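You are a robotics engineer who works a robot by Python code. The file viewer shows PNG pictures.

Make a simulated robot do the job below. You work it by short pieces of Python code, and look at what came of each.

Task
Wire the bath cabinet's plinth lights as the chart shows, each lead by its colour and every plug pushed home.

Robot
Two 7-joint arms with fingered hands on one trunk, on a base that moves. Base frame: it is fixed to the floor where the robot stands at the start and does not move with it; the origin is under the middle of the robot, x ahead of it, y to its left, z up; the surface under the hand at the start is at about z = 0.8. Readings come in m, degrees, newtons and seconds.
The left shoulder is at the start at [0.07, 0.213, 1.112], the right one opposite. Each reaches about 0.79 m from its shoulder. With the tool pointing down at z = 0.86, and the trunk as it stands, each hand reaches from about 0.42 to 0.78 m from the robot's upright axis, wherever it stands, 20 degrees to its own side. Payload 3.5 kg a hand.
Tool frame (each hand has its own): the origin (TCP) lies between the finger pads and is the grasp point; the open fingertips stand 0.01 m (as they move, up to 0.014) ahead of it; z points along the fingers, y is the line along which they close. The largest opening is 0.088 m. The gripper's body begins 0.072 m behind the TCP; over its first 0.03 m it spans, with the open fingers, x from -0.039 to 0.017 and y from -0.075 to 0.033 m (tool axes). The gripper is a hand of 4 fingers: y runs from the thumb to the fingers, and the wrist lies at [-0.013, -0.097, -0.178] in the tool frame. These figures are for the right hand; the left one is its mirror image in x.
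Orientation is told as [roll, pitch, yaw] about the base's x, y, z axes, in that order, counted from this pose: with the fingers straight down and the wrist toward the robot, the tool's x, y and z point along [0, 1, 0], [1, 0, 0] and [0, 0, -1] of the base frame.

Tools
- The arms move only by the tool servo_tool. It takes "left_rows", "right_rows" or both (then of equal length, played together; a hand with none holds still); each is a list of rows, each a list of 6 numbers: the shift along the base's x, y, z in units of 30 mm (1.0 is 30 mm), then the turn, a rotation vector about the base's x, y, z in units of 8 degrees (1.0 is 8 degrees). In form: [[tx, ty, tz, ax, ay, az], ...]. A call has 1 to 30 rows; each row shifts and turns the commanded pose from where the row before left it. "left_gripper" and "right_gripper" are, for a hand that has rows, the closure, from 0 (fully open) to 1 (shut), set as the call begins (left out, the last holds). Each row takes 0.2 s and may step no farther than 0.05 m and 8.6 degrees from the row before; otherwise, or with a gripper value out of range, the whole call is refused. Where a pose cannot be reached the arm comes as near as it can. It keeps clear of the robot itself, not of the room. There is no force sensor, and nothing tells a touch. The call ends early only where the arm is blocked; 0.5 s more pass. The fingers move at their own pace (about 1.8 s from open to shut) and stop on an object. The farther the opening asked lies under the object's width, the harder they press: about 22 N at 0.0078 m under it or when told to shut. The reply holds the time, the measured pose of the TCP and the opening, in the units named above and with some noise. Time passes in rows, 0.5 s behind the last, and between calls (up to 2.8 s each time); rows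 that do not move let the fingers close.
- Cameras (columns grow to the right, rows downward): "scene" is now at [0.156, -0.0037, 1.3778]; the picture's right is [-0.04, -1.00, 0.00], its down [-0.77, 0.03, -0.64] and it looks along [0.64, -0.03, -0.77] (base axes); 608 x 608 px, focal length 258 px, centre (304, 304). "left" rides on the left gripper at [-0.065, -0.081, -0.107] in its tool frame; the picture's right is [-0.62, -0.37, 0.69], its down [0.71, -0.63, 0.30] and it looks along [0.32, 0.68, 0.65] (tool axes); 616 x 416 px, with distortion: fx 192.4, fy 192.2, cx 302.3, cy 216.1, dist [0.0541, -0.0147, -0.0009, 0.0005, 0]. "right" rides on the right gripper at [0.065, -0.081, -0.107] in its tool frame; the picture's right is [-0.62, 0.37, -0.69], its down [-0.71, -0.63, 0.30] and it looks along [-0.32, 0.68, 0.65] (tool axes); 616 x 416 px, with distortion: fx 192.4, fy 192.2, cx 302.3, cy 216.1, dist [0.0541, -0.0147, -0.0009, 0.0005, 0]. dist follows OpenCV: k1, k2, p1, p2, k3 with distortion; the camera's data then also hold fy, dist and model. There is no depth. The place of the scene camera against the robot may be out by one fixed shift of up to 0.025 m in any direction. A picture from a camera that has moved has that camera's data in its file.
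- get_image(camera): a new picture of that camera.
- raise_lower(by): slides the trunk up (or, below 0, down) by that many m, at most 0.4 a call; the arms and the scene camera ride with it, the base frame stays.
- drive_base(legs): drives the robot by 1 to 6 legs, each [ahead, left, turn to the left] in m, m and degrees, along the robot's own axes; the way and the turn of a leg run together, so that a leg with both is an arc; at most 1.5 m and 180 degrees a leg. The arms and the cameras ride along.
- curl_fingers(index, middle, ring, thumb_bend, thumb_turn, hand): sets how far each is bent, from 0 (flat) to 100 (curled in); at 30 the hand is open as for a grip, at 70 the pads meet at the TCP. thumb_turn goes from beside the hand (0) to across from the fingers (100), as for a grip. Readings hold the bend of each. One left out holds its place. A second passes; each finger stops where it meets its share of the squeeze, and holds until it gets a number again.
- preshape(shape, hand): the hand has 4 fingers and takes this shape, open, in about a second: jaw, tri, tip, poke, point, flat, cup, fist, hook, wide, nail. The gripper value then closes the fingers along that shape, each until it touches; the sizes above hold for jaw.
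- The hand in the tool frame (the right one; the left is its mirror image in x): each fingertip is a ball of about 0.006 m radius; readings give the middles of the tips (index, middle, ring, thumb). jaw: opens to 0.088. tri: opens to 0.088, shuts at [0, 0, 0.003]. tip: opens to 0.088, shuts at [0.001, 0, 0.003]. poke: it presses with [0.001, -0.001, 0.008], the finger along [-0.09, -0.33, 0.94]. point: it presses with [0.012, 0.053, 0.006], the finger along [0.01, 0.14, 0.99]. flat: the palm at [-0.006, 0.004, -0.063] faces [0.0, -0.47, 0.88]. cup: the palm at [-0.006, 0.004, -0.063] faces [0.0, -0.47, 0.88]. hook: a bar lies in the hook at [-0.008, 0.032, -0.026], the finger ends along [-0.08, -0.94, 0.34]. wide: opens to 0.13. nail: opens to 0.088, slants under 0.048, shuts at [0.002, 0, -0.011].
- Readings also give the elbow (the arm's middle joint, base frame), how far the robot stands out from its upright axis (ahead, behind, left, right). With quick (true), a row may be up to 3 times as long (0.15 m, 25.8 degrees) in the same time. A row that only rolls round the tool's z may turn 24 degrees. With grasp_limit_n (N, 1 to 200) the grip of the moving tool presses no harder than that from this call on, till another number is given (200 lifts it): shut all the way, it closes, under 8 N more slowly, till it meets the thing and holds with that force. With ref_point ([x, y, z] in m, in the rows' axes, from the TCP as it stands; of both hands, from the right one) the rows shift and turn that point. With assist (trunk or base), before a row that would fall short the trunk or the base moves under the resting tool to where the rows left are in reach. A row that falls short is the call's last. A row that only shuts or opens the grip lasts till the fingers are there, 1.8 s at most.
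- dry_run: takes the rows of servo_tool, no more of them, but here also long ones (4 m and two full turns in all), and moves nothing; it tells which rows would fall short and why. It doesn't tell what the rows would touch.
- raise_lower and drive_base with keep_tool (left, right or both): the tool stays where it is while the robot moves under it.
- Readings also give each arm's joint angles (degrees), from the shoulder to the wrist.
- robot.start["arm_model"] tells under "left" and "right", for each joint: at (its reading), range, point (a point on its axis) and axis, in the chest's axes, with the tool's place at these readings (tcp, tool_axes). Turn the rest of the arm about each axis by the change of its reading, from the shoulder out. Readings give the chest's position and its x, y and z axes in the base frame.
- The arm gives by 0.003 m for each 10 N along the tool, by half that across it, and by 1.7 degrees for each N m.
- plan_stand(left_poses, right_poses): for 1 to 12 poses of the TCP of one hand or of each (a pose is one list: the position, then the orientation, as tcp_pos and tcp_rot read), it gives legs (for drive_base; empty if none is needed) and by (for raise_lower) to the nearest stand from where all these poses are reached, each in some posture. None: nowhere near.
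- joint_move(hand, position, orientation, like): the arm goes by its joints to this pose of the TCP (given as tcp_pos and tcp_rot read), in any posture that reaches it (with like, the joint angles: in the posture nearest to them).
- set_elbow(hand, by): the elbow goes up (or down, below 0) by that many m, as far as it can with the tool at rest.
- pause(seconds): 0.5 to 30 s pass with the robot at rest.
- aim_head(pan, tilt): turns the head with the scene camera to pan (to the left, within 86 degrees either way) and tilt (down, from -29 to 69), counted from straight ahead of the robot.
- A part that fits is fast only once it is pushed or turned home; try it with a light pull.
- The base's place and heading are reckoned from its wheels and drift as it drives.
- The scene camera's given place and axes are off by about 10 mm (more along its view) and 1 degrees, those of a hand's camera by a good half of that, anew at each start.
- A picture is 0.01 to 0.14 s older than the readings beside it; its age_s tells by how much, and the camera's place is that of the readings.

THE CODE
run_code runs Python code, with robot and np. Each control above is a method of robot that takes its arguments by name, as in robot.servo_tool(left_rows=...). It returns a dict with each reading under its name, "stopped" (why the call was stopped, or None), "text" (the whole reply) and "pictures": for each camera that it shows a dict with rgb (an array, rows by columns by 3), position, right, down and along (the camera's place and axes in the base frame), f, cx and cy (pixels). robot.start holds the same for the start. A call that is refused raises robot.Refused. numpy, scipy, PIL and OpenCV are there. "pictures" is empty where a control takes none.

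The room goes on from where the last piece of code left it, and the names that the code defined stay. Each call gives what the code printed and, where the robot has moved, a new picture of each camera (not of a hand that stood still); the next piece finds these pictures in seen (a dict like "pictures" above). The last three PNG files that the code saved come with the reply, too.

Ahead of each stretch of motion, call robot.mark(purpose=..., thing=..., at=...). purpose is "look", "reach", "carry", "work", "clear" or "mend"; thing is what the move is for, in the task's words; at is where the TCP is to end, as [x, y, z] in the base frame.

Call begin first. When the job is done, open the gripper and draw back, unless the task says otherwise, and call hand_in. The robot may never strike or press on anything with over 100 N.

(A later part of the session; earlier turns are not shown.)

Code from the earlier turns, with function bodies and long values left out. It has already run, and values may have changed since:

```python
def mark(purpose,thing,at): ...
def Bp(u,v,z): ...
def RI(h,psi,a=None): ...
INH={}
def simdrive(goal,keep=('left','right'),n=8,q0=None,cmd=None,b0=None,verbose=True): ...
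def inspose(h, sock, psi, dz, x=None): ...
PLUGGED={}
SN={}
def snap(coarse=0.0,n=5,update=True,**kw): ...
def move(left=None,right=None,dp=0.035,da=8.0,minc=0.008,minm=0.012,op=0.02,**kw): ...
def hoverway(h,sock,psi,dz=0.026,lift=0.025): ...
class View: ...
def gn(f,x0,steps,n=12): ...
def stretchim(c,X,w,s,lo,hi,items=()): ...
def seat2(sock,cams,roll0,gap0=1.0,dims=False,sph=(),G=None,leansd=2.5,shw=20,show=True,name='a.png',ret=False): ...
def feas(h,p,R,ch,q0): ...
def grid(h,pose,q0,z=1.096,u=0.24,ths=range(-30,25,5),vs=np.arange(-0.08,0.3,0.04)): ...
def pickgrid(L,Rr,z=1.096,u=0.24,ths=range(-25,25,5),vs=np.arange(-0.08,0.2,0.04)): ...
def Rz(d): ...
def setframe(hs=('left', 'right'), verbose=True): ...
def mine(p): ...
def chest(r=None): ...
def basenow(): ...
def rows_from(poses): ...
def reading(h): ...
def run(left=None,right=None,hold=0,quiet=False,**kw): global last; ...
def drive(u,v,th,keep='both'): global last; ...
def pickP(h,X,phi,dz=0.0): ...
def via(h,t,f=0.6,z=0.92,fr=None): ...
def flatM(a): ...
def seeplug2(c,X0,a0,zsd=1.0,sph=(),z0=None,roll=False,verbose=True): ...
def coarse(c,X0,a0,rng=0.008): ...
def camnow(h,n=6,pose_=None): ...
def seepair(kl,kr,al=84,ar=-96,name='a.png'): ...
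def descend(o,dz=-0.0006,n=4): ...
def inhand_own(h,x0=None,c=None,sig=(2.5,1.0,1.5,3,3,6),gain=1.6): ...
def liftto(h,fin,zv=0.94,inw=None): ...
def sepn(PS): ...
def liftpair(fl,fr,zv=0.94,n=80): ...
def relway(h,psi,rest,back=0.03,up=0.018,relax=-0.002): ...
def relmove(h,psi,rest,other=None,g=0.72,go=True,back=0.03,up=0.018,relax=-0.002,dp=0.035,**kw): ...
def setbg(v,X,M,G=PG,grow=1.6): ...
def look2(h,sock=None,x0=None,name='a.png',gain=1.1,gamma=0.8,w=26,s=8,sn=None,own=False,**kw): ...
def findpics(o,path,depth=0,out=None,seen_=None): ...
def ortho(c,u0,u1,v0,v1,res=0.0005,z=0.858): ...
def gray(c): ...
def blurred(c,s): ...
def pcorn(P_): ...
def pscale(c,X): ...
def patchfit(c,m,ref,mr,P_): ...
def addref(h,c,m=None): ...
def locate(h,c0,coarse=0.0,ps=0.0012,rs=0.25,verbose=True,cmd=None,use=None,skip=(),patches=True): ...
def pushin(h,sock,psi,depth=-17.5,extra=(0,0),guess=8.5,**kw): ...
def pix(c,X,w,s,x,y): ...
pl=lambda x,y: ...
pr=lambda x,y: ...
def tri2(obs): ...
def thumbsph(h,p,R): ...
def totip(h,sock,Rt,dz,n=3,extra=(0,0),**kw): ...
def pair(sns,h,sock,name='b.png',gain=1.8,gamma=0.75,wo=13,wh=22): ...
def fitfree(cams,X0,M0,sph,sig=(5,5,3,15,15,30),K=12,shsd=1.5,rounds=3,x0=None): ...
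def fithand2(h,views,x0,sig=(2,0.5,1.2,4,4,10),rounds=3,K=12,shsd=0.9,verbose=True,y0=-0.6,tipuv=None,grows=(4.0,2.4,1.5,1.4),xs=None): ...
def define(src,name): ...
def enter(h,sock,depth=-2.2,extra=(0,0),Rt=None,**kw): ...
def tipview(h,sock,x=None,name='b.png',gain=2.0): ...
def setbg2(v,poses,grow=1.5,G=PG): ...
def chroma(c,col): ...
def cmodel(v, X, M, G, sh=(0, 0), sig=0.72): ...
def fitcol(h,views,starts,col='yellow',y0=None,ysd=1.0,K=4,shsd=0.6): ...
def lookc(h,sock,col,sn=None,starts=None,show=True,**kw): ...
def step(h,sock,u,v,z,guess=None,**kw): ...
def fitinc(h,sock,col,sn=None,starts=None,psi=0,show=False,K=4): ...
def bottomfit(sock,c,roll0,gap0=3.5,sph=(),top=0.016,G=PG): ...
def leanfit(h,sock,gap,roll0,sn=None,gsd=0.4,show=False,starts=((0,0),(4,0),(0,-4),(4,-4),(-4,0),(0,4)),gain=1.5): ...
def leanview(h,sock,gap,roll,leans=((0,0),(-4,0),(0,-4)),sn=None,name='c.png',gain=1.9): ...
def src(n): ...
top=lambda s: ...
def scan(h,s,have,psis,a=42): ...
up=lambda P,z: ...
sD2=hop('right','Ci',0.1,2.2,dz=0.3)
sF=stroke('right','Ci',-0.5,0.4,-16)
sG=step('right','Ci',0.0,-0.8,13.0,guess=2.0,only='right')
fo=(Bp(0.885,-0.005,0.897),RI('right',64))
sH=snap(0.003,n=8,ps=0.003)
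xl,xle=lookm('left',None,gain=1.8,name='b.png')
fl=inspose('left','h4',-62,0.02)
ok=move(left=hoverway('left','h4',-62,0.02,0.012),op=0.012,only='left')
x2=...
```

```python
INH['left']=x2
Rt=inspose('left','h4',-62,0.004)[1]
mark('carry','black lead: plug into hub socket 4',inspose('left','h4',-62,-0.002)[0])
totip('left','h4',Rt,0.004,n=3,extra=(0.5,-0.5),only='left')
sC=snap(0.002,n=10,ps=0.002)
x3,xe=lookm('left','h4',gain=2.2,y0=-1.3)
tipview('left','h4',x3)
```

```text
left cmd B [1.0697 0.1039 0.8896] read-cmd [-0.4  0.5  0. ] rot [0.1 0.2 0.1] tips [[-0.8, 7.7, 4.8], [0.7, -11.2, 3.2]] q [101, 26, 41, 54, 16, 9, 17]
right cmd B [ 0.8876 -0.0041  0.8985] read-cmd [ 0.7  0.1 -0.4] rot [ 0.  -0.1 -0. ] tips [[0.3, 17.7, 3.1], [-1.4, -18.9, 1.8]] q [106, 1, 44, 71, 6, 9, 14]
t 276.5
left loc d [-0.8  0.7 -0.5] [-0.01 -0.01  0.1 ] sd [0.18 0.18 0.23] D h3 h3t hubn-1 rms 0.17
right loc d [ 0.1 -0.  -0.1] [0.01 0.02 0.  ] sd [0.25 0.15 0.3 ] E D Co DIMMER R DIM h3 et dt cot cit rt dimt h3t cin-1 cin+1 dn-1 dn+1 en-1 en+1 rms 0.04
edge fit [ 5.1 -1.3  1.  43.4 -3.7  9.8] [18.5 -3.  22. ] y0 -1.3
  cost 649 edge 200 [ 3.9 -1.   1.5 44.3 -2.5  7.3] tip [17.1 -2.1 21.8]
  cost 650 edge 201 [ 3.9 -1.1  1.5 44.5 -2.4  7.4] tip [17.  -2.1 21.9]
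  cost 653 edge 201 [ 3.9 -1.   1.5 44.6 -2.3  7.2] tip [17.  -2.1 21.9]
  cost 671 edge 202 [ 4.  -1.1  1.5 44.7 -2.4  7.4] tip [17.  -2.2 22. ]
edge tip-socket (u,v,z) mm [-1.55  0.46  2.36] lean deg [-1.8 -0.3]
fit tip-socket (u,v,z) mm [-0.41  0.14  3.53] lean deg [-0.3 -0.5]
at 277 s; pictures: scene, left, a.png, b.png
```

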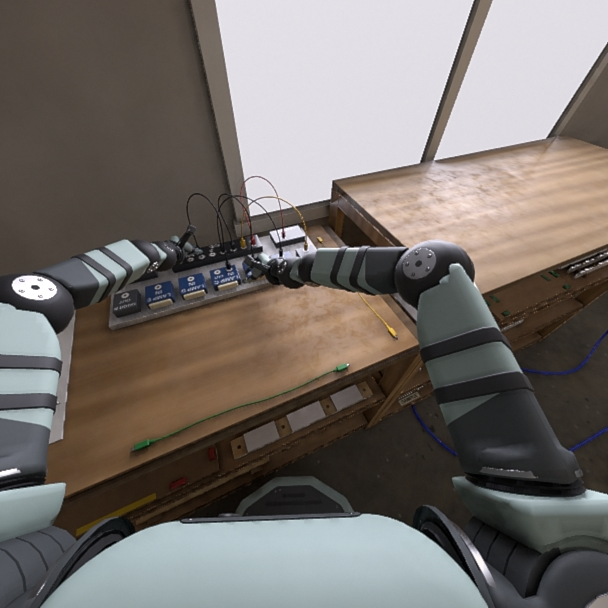

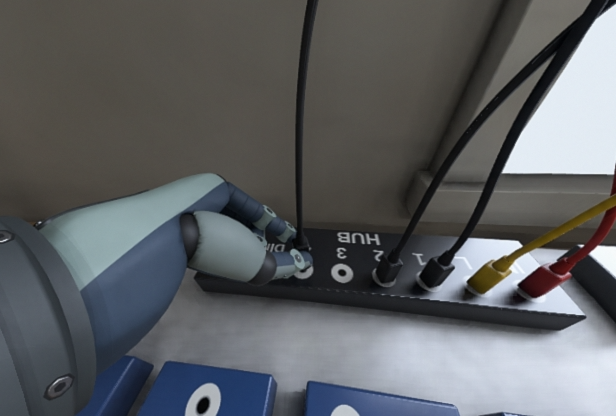

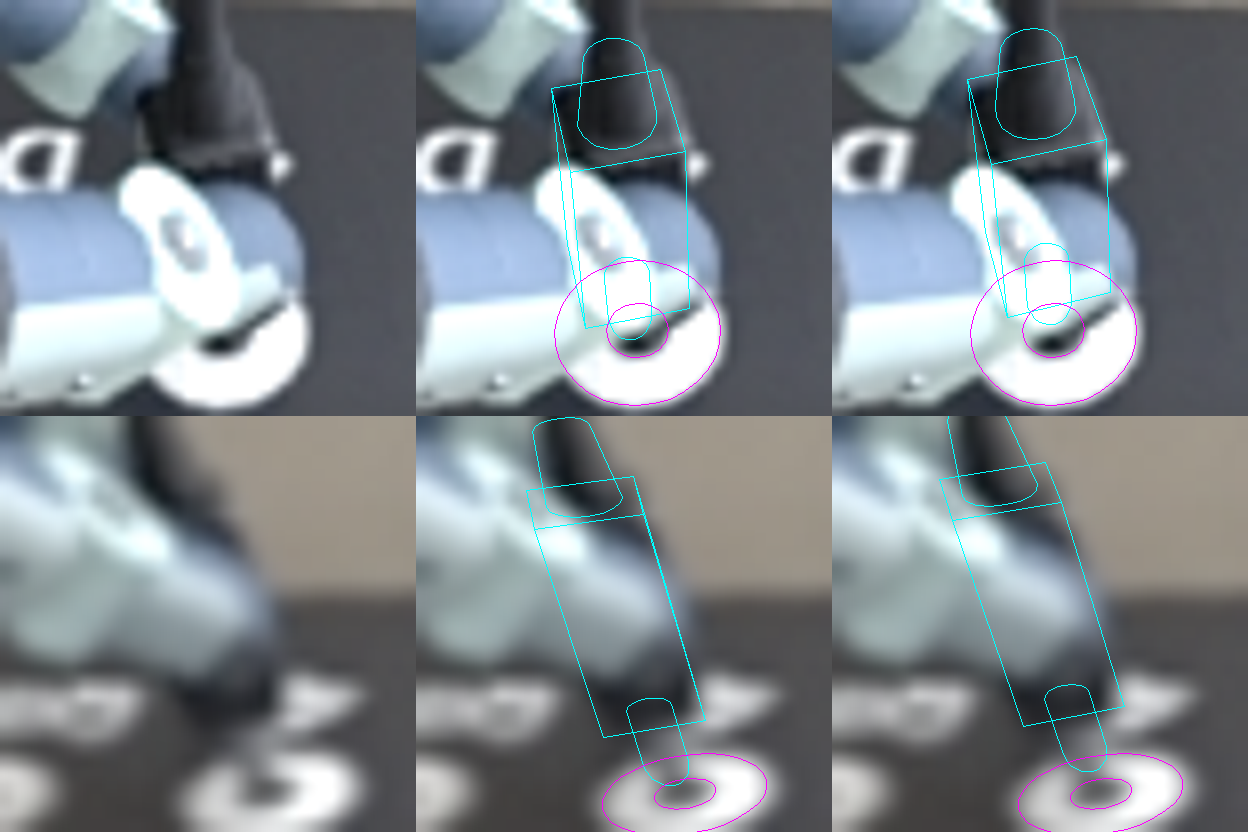

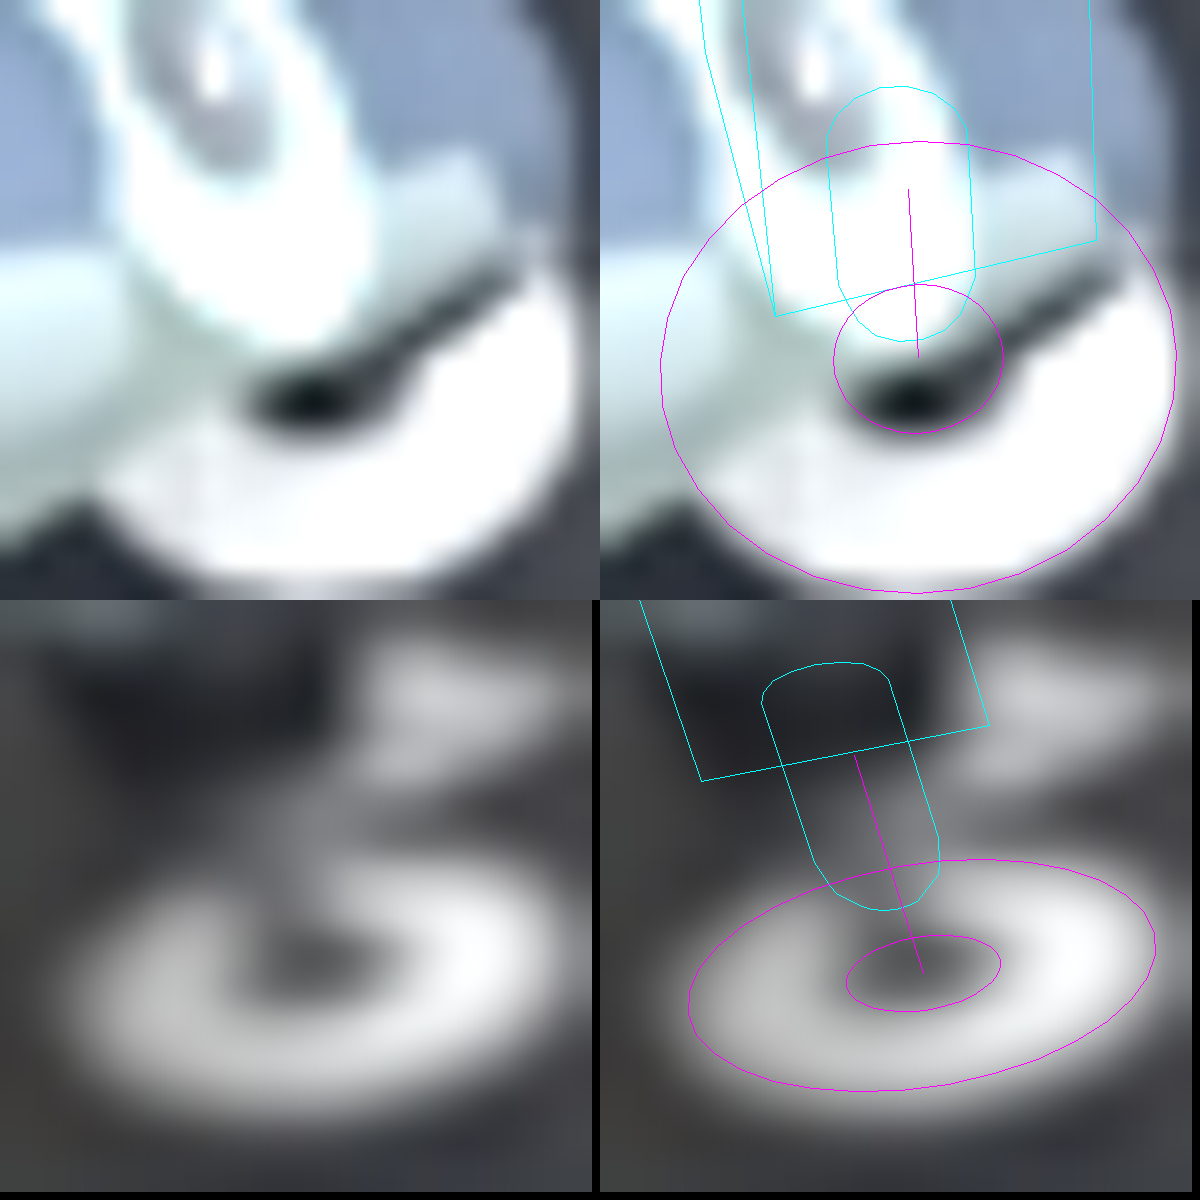

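```python
INH['left']=x3
mark('work','black lead: plug into hub socket 4',inspose('left','h4',-62,-0.0085)[0])
sD=enter('left','h4',-3.5,extra=(0,0),only='left')
x4=look2('left','h4',y0=-1.2,gain=2.2,sig=(1.5,0.8,1.2,4,4,8))
pair([sC,sD],'left','h4',gain=2.4)
```

```text
t 277.6
from tip [-0.4  0.1  3.5] cmd tcp [-0.8  3.7 24. ] true [-0.5  3.6 26.7] lag [ 0.3 -0.1  2.7] tip if rigid [ 0.3 -0.1 -0.9] marks ['D', 'h3', 'h3t'] [[-0.8, 7.7, 4.8], [0.6, -11.3, 2.8]] t 277.6
left in hand [ 4.6 -1.5  2.1 42.7 -1.3  5.8 -0.   0.1 -0. ] tip [17.8 -2.1 22.2] cost 672
prior tip-socket (u,v,z) mm [ 0.3  -0.06 -0.87] lean deg [-0.1 -0.1]
fit tip-socket (u,v,z) mm [ 0.32  0.09 -1.61] lean deg [0.2 1.9]
at 278 s; pictures: scene, left, a.png, b.png
```

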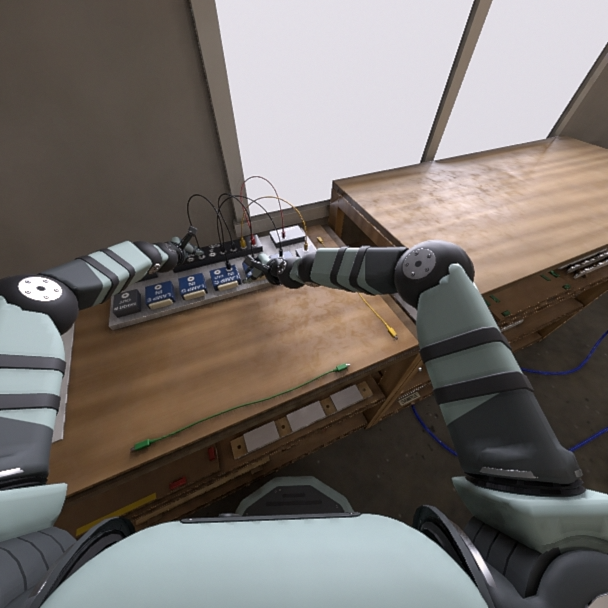

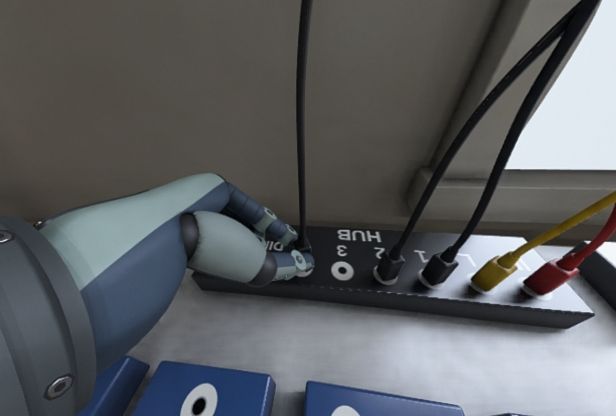

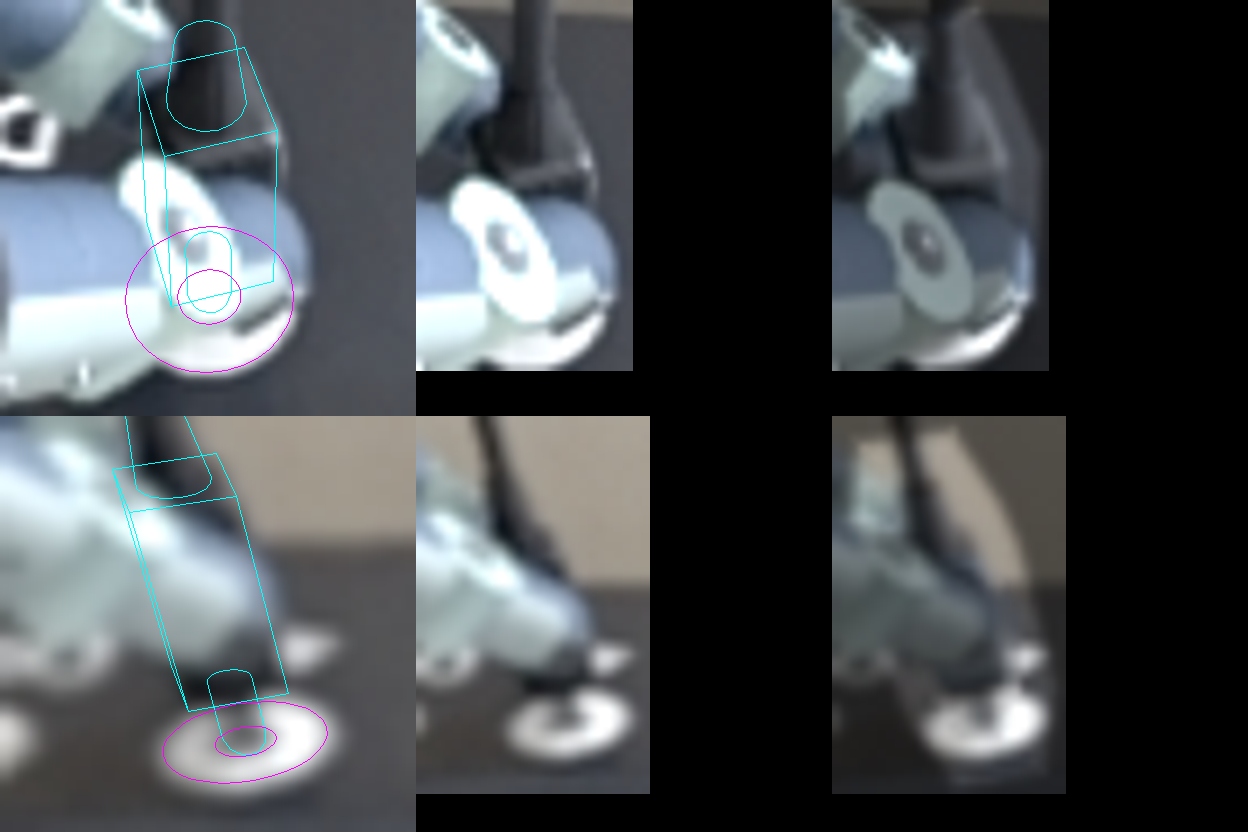

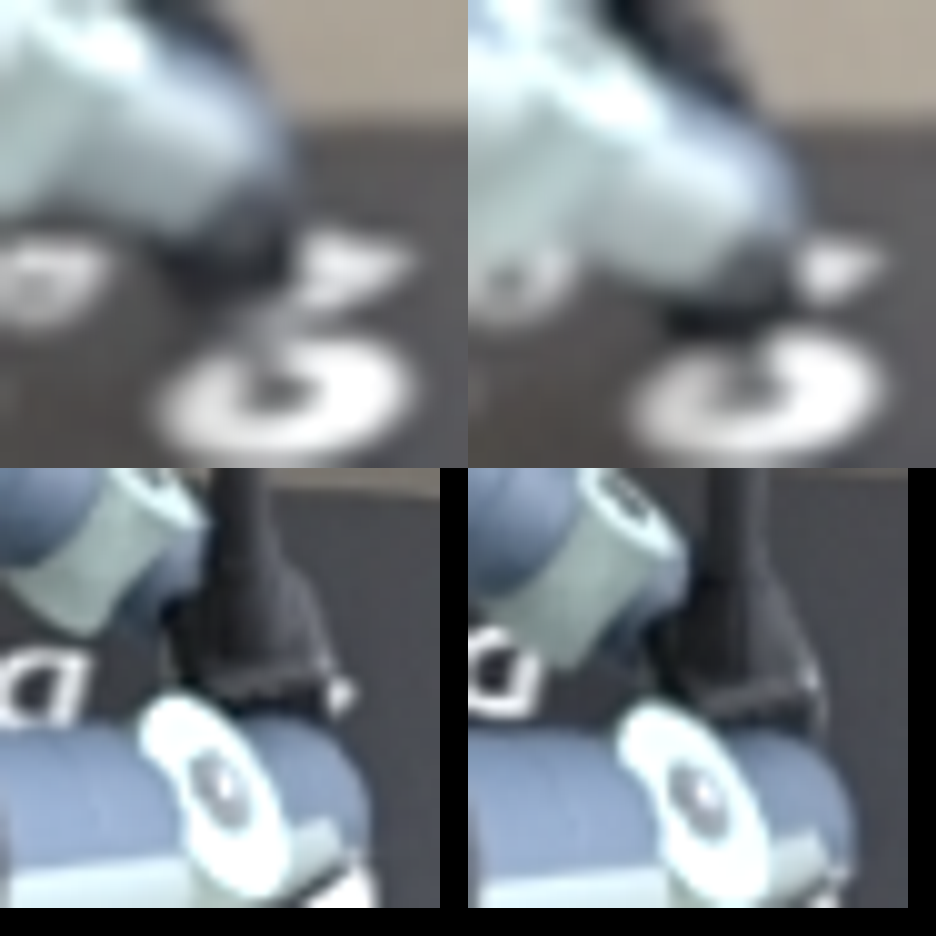

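```python
print(last['left_bend'])
sE=step('left','h4',-0.3,0.0,-3.5,guess=-2.2,only='left',left_gripper=1,grasp_limit_n=16)
x5=look2('left','h4',x0=x4,y0=-1.8,gain=2.2,sig=(1.5,0.8,1.2,4,4,8))
pair([sC,sD,sE],'left','h4',gain=2.4,wh=30)
```

```text
[63.0, 100.0, 100.0, 67.0, 100.0]
t 279.2
cmd tcp [-1.1  3.7 20.5] true [-0.9  3.5 24.1] lag [ 0.2 -0.2  3.6] 3 marks [[-1.0, 8.4, 3.8], [-0.2, -10.4, 2.1]] t 279.2
left in hand [ 3.8 -1.5  1.5 45.3 -2.5  7.5  0.  -0.1 -0.1] tip [16.7 -2.6 22. ] cost 1480
prior tip-socket (u,v,z) mm [-0.1  -0.15 -3.47] lean deg [-0.1 -0.1]
fit tip-socket (u,v,z) mm [-0.25 -0.84 -3.34] lean deg [ 0.4 -1.1]
at 279 s; pictures: scene, a.png, b.png
```

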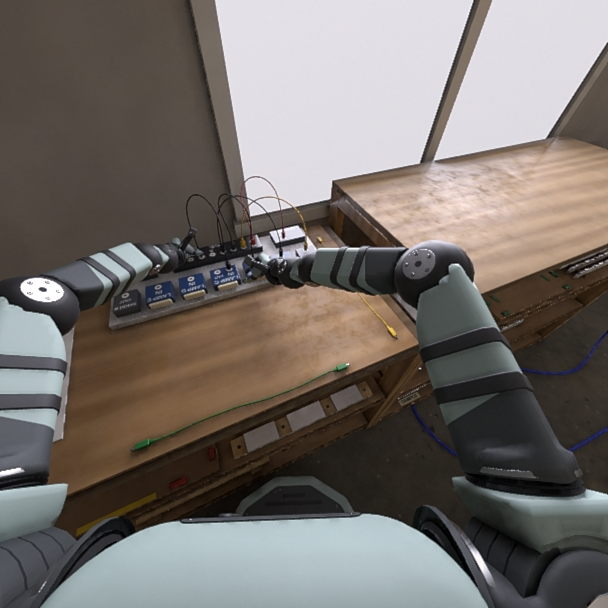

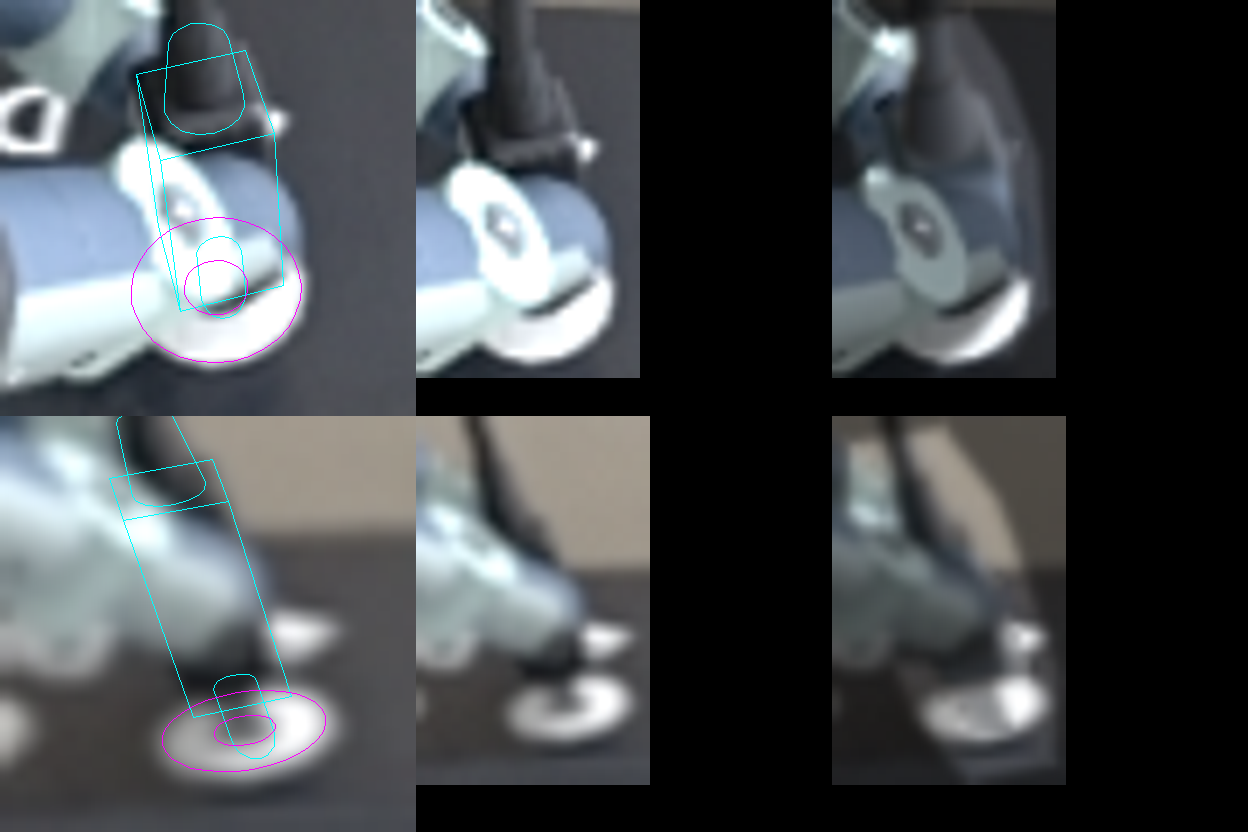

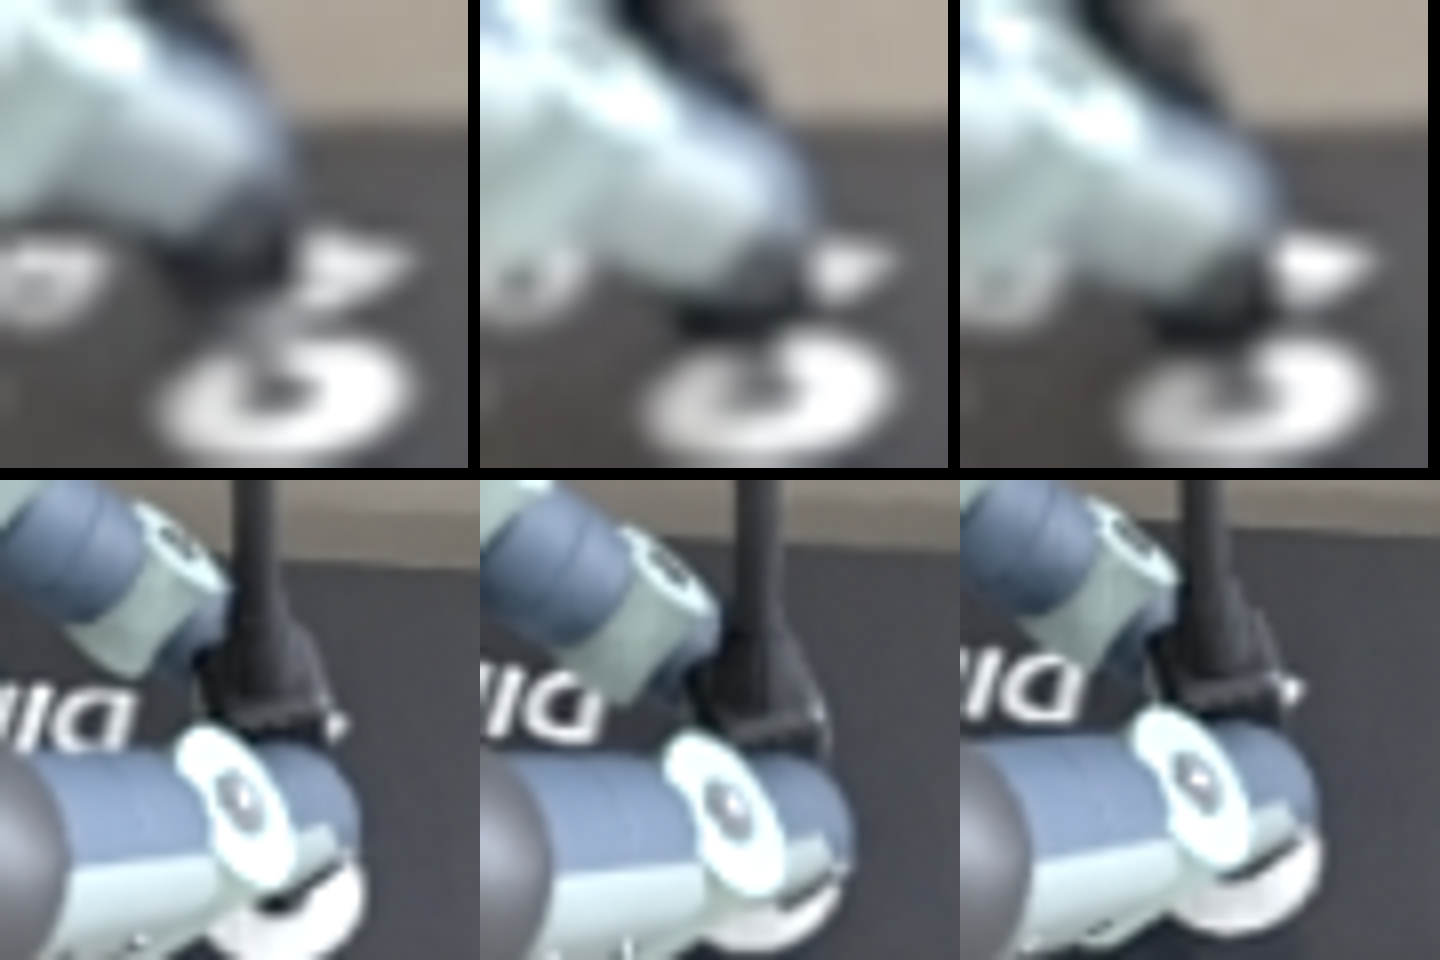

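```python
for s_ in(sD,sE):
    g,v=bottomfit('h4',s_['right']['c'],-66,sph=thumbsph('left',s_['left']['p'],s_['left']['R']))
x6,xe6=lookm('left','h4',x0=x5+[-1.5,1,0,0,0,0],gain=2.2,y0=-0.6)
leanview('left','h4',7.5,-66,leans=((0,0),(3,2),(5,3)),gain=2.2)
```

```text
h4 [(171, [7.0, -0.1, 0.2, -62.6, -0.0, 0.0, 0.7]), (171, [7.0, -0.0, 0.2, -63.3, -0.0, 0.0, 0.7]), (171, [7.0, 0.0, 0.3, -62.5, -0.0, 0.0, 0.7])]
h4 [(186, [7.1, -0.5, 0.8, -60.3, -0.0, 0.0, 0.7]), (186, [7.1, -0.3, 0.8, -60.5, -0.0, 0.0, 0.7]), (186, [7.2, -0.4, 0.8, -60.3, -0.0, 0.0, 0.7])]
edge fit [ 2.6 -0.6  1.  44.5 -3.1  9.9] [16.5 -1.9 20.5] y0 -0.6
  cost 981 edge 231 [ 2.  -0.3  1.5 45.2 -3.2  7.9] tip [15.5 -1.7 20.7]
  cost 988 edge 230 [ 1.9 -0.4  1.5 45.1 -3.4  7.4] tip [15.5 -1.8 20.6]
  cost 992 edge 231 [ 2.  -0.3  1.5 45.1 -3.3  7.9] tip [15.5 -1.7 20.7]
  cost 1011 edge 230 [ 1.9 -0.3  1.5 45.  -3.4  7.2] tip [15.5 -1.7 20.6]
edge tip-socket (u,v,z) mm [-0.11  0.31 -2.11] lean deg [-0.5 -0.6]
fit tip-socket (u,v,z) mm [ 0.46 -0.34 -1.53] lean deg [-0.3 -1.3]
at 279 s; pictures: a.png, c.png
```

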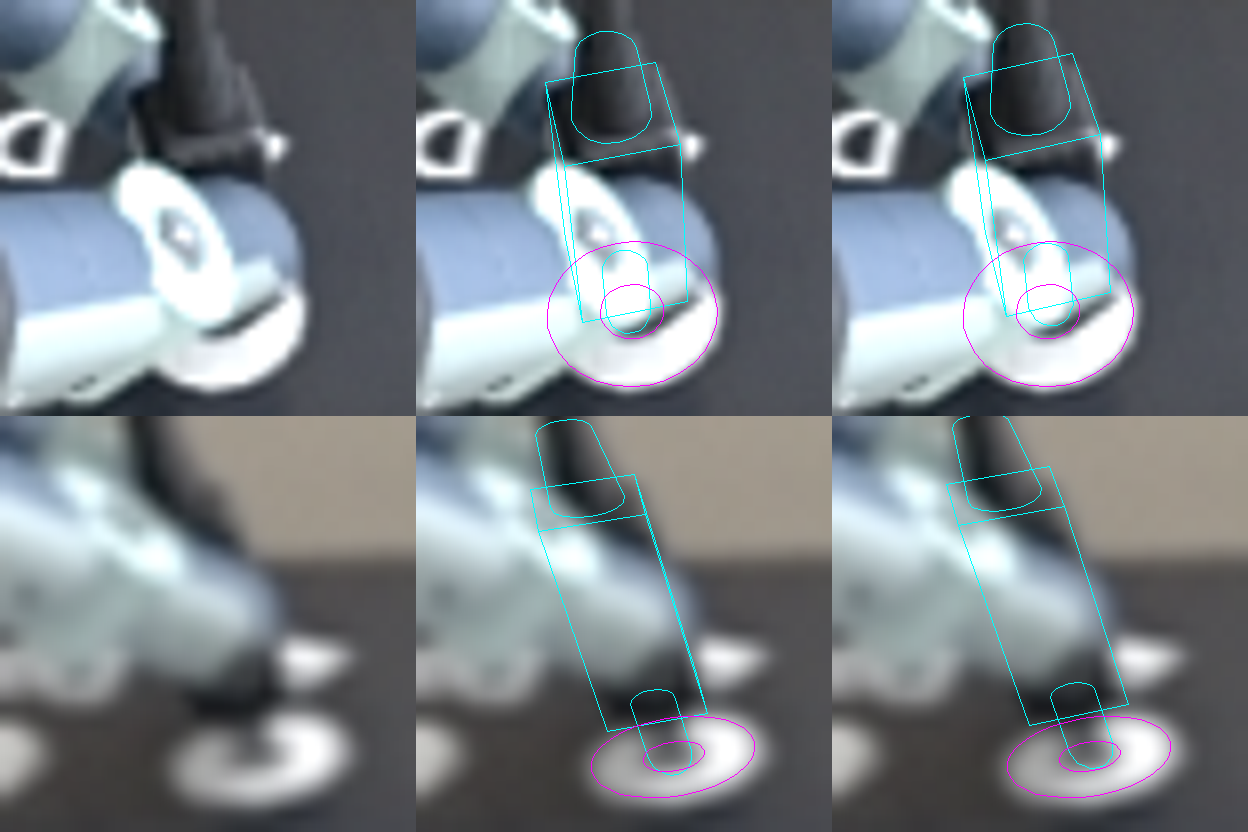

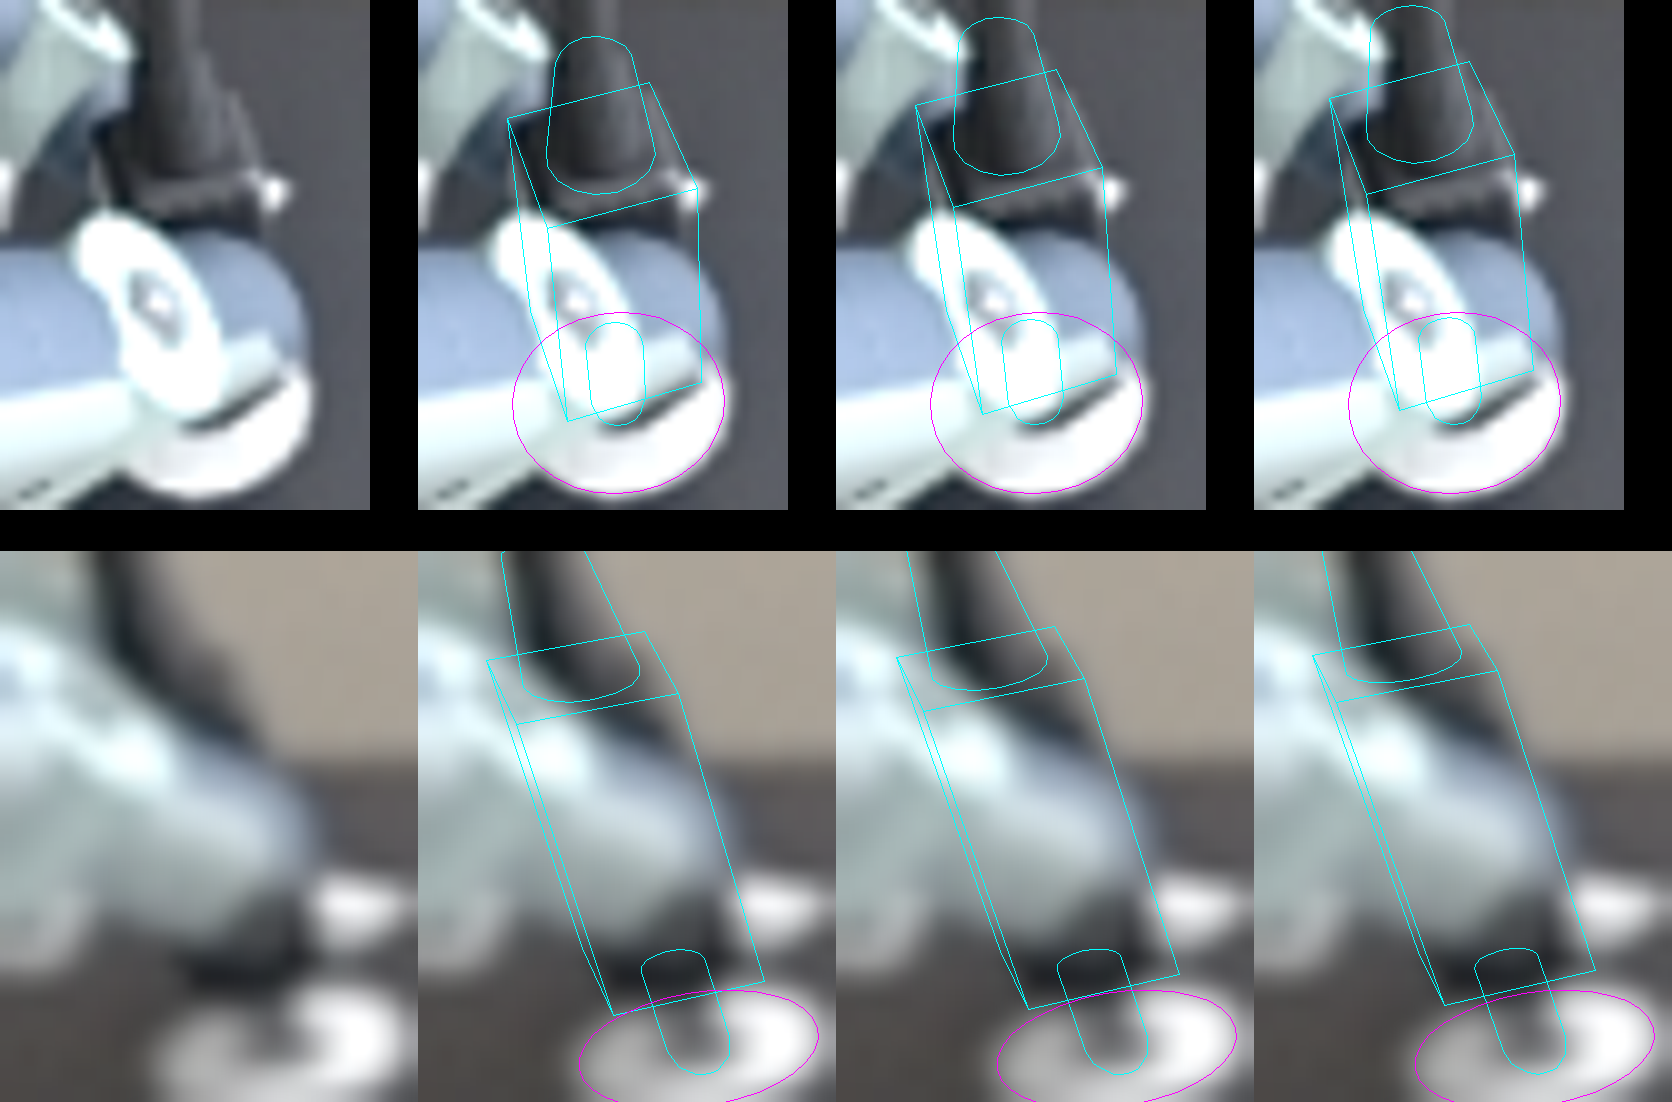

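```python
sF=stroke('left','h4',-1.5,-1.2,-13.0)
pair([sD,sE,sF],'left','h4',gain=2.4,wh=26)
g,v=bottomfit('h4',sF['right']['c'],-66,sph=thumbsph('left',sF['left']['p'],sF['left']['R']))
leanview('left','h4',1.0,-66,leans=((0,0),(3,2)),gain=2.2)
```

```text
t 280.3
cmd tcp [-2.6  2.5  7.5] true [-1.6  2.5 17.1] lag [1.  0.  9.6] 2 marks [[-1.0, 8.4, 3.8], [0.2, -9.2, 1.6]] t 280.3
h4 [(142, [1.4, 0.2, 0.1, -72.0, 0.2, 0.1, 0.7]), (144, [2.2, 0.2, 0.0, -73.5, 0.2, 0.1, 0.7]), (151, [3.9, 0.2, -0.0, -65.8, 0.2, -0.1, 0.7])]
at 281 s; pictures: scene, left, b.png, c.png
```

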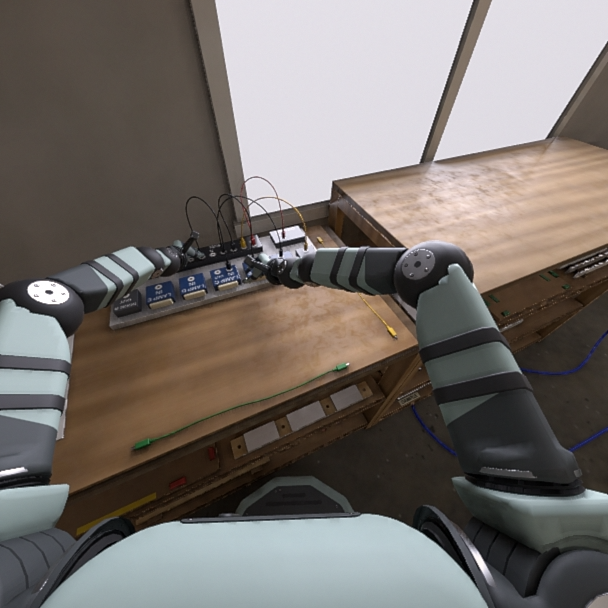

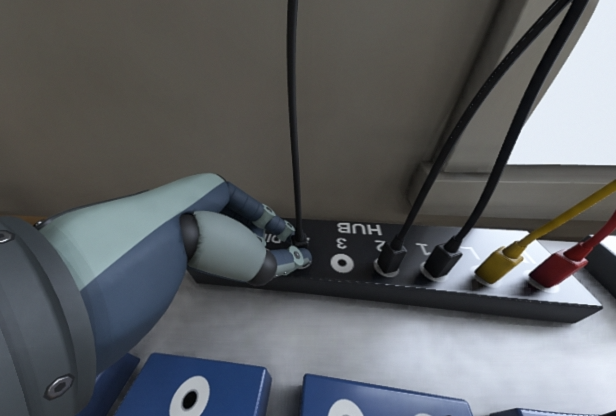

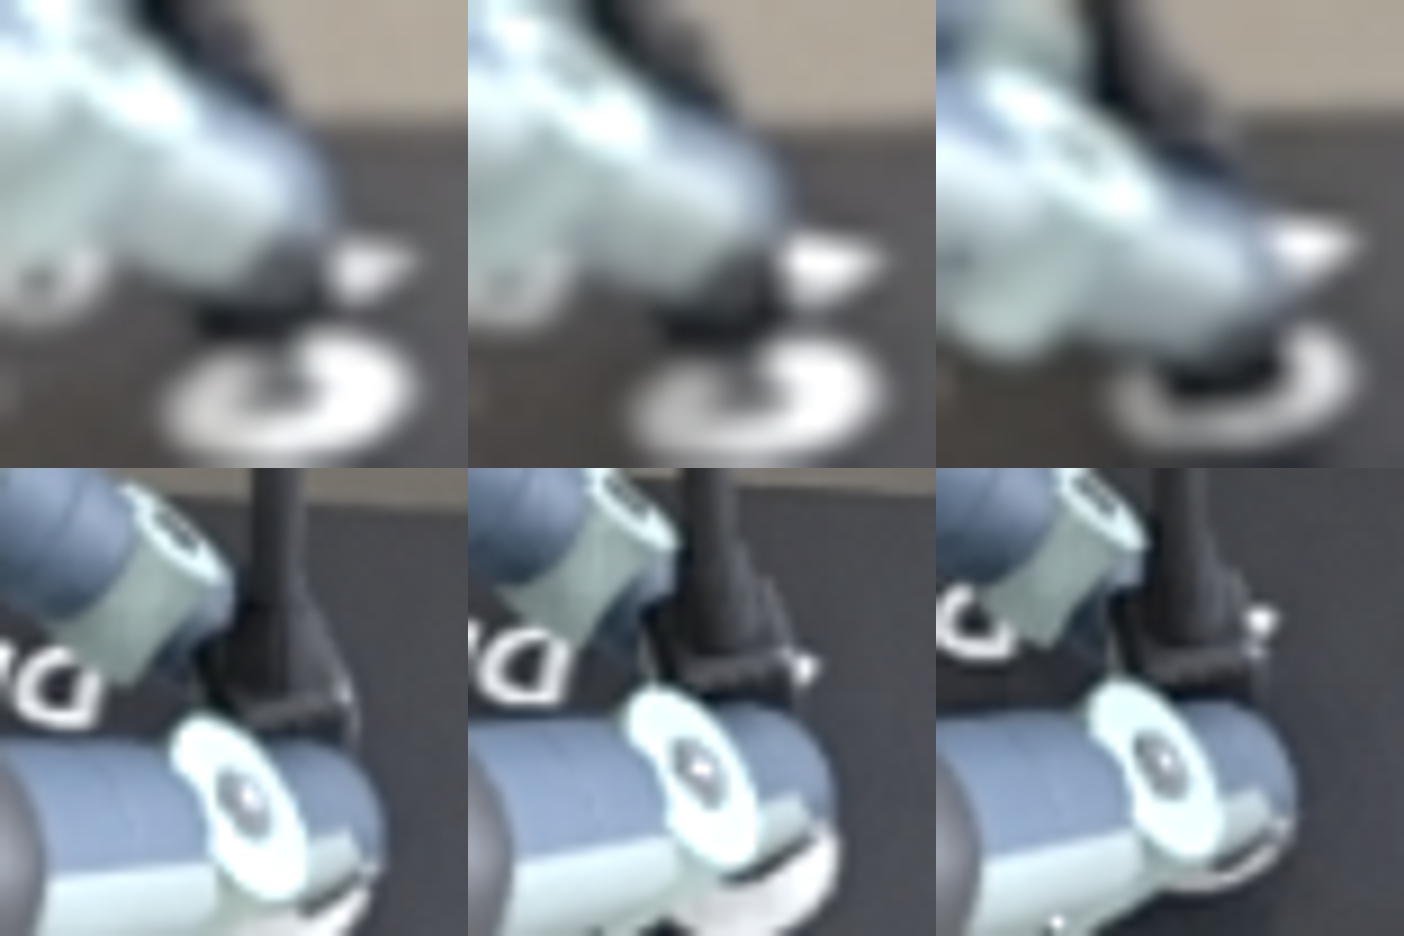

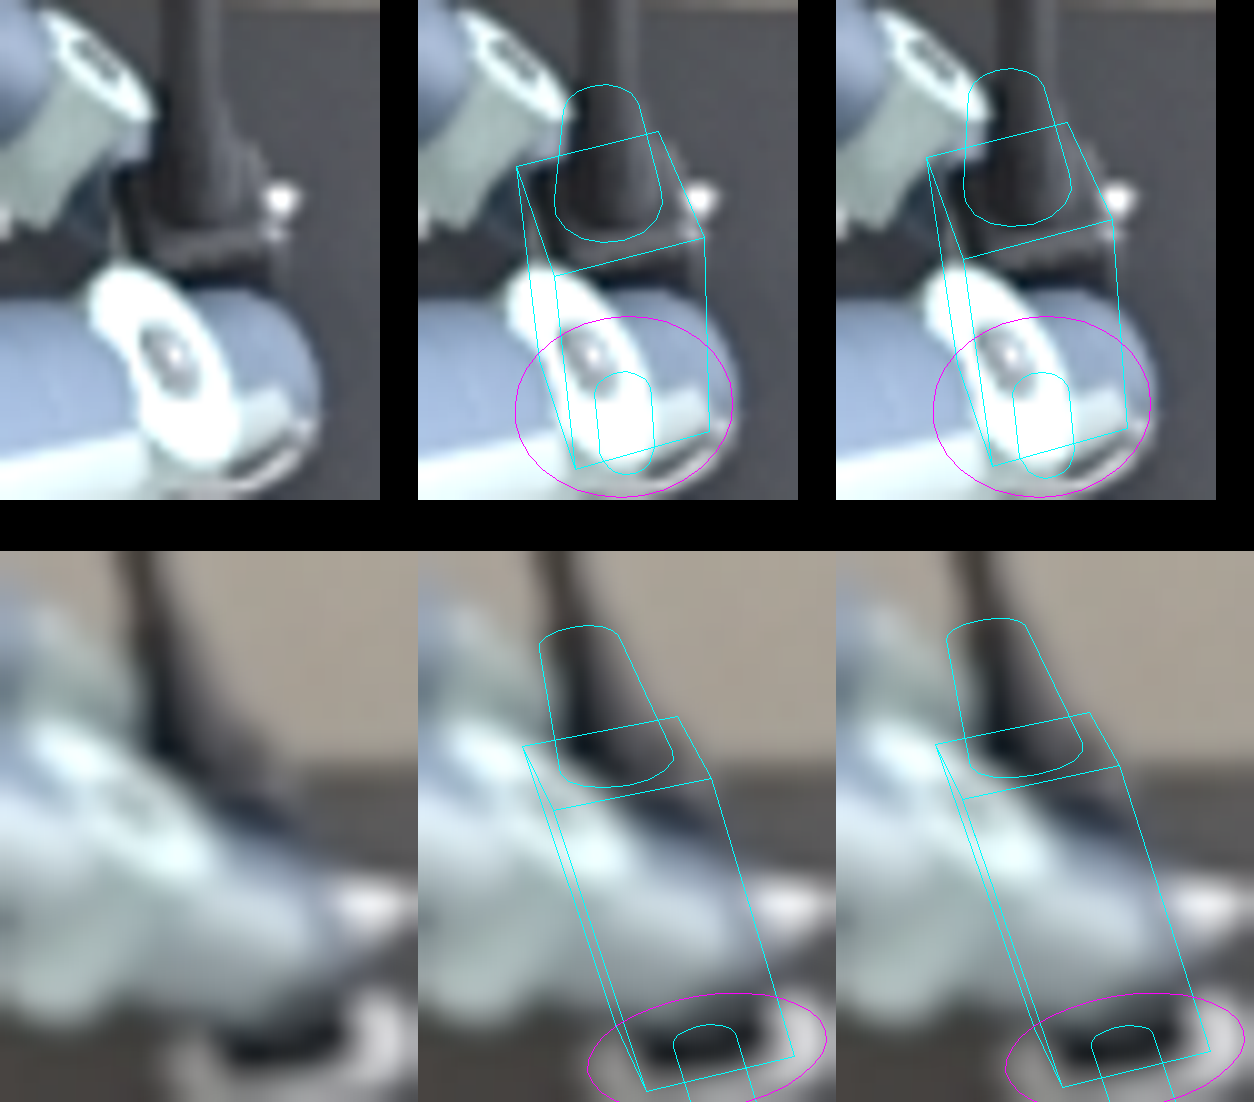

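```python
sG=step('left','h4',0.6,0.2,13.2,guess=2.2,only='left')
pair([sE,sF,sG],'left','h4',gain=2.4,wh=26)
for u in(0.1,0.06):
    print('u',u);pickgrid('gL','gR',u=u,vs=np.arange(0.06,0.2,0.04),ths=range(-25,10,5))
insgrid('left','DIM',(-65,-58),np.arange(0.08,0.25,0.04),range(-30,-5,5))
insgrid('left','DIMMER',(-58,-45,-30),np.arange(0.12,0.33,0.04),range(-30,-5,5))
insgrid('right','DIMMER',(30,45,60),np.arange(0.2,0.41,0.04),range(10,40,5))
```

```text
t 281.6
cmd tcp [-2.   2.7 20.7] true [-1.6  2.3 19.2] lag [ 0.4 -0.4 -1.5] 2 marks [[-1.0, 8.4, 3.8], [0.7, -9.1, 1.7]] t 281.6
u 0.1
     th         -25         -20         -15         -10          -5           0           5
v  0.06   8   .  29  12   3  14  12   3  10  12   4  10  13   8  10  12   6  10   8   6  10
v  0.10  10   3  18  10   4  15  10   6  13  10   9  12  10  11  11   7   9  11   3   8  10
v  0.14   9   3  22   9   6  20   8  10  19   8  15  17   6  14  16   3  13  15   3  11  11
v  0.18   8   5  28   7  10  27   6  15  26   5  20  25   3  20  23   .  18  25   .  16  34
u 0.06
     th         -25         -20         -15         -10          -5           0           5
v  0.06  17   3  39  16   3  23  16   3  18  17   4  17  17   8  17  13  11  17   9  10  17
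v  0.10  14   3  27  13   3  21  13   5  19  14   9  18  13  14  18   8  14  18   3  13  17
v  0.14  11   4  27  11   6  24  11   9  23  11  14  22   8  19  22   4  19  21   3  17  19
v  0.18   9   4  28   9   8  28   9  13  28   7  19  28   3  24  28   3  24  25   .  23  34
left DIM psis (-65, -58)
     th       -30       -25       -20       -15       -10
v  0.08 |  61  64 |  54  58 |  46  50 |  34  39 |   .  21
v  0.12 |  60  63 |  53  56 |  43  47 |  29  34 |   .   9
v  0.16 |  57  59 |  49  51 |  38  41 |  19  24 |   .   .
v  0.20 |  53  54 |  44  45 |  30  31 |   .   . |   .   .
v  0.24 |  47  47 |  35  35 |  10  11 |   .   . |   .   .
left DIMMER psis (-58, -45, -30)
     th           -30           -25           -20           -15           -10
v  0.12 |  63  60  49 |  57  63  48 |  51  56  48 |  42  48  44 |  28  37  31
v  0.16 |  63  61  44 |  59  61  44 |  52  55  44 |  42  47  40 |  28  34  22
v  0.20 |  65  59  40 |  58  58  40 |  51  53  41 |  41  43  32 |  24  28  10
v  0.24 |  63  54  37 |  57  54  37 |  48  48  37 |  37  37  16 |  14  12   .
v  0.28 |  61  51  34 |  53  51  36 |  44  41  22 |  30  26  10 |   .   .   .
v  0.32 |  57  48  32 |  48  44  24 |  36  31  10 |  12   9   . |   .   .   .
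right DIMMER psis (30, 45, 60)
     th            10            15            20            25            30            35
v  0.20 |   .   .   . |   .   .   . |   .  16  29 |  14  33  42 |  29  41  49 |  33  48  57
v  0.24 |   .   .   . |   .  12  21 |  13  32  39 |  28  40  47 |  36  47  55 |  37  53  59
v  0.28 |   .   9   . |  11  29  32 |  24  38  45 |  37  45  53 |  39  52  60 |  42  56  56
v  0.32 |   9  21  18 |  23  36  38 |  34  43  49 |  40  50  57 |  43  57  59 |  45  53  53
v  0.36 |  13  31  25 |  30  42  41 |  39  49  51 |  45  56  58 |  47  55  57 |  49  50  51
v  0.40 |  26  36  27 |  36  47  41 |  44  54  51 |  50  59  58 |  52  54  57 |  50  47  50
at 282 s; pictures: scene, b.png
```

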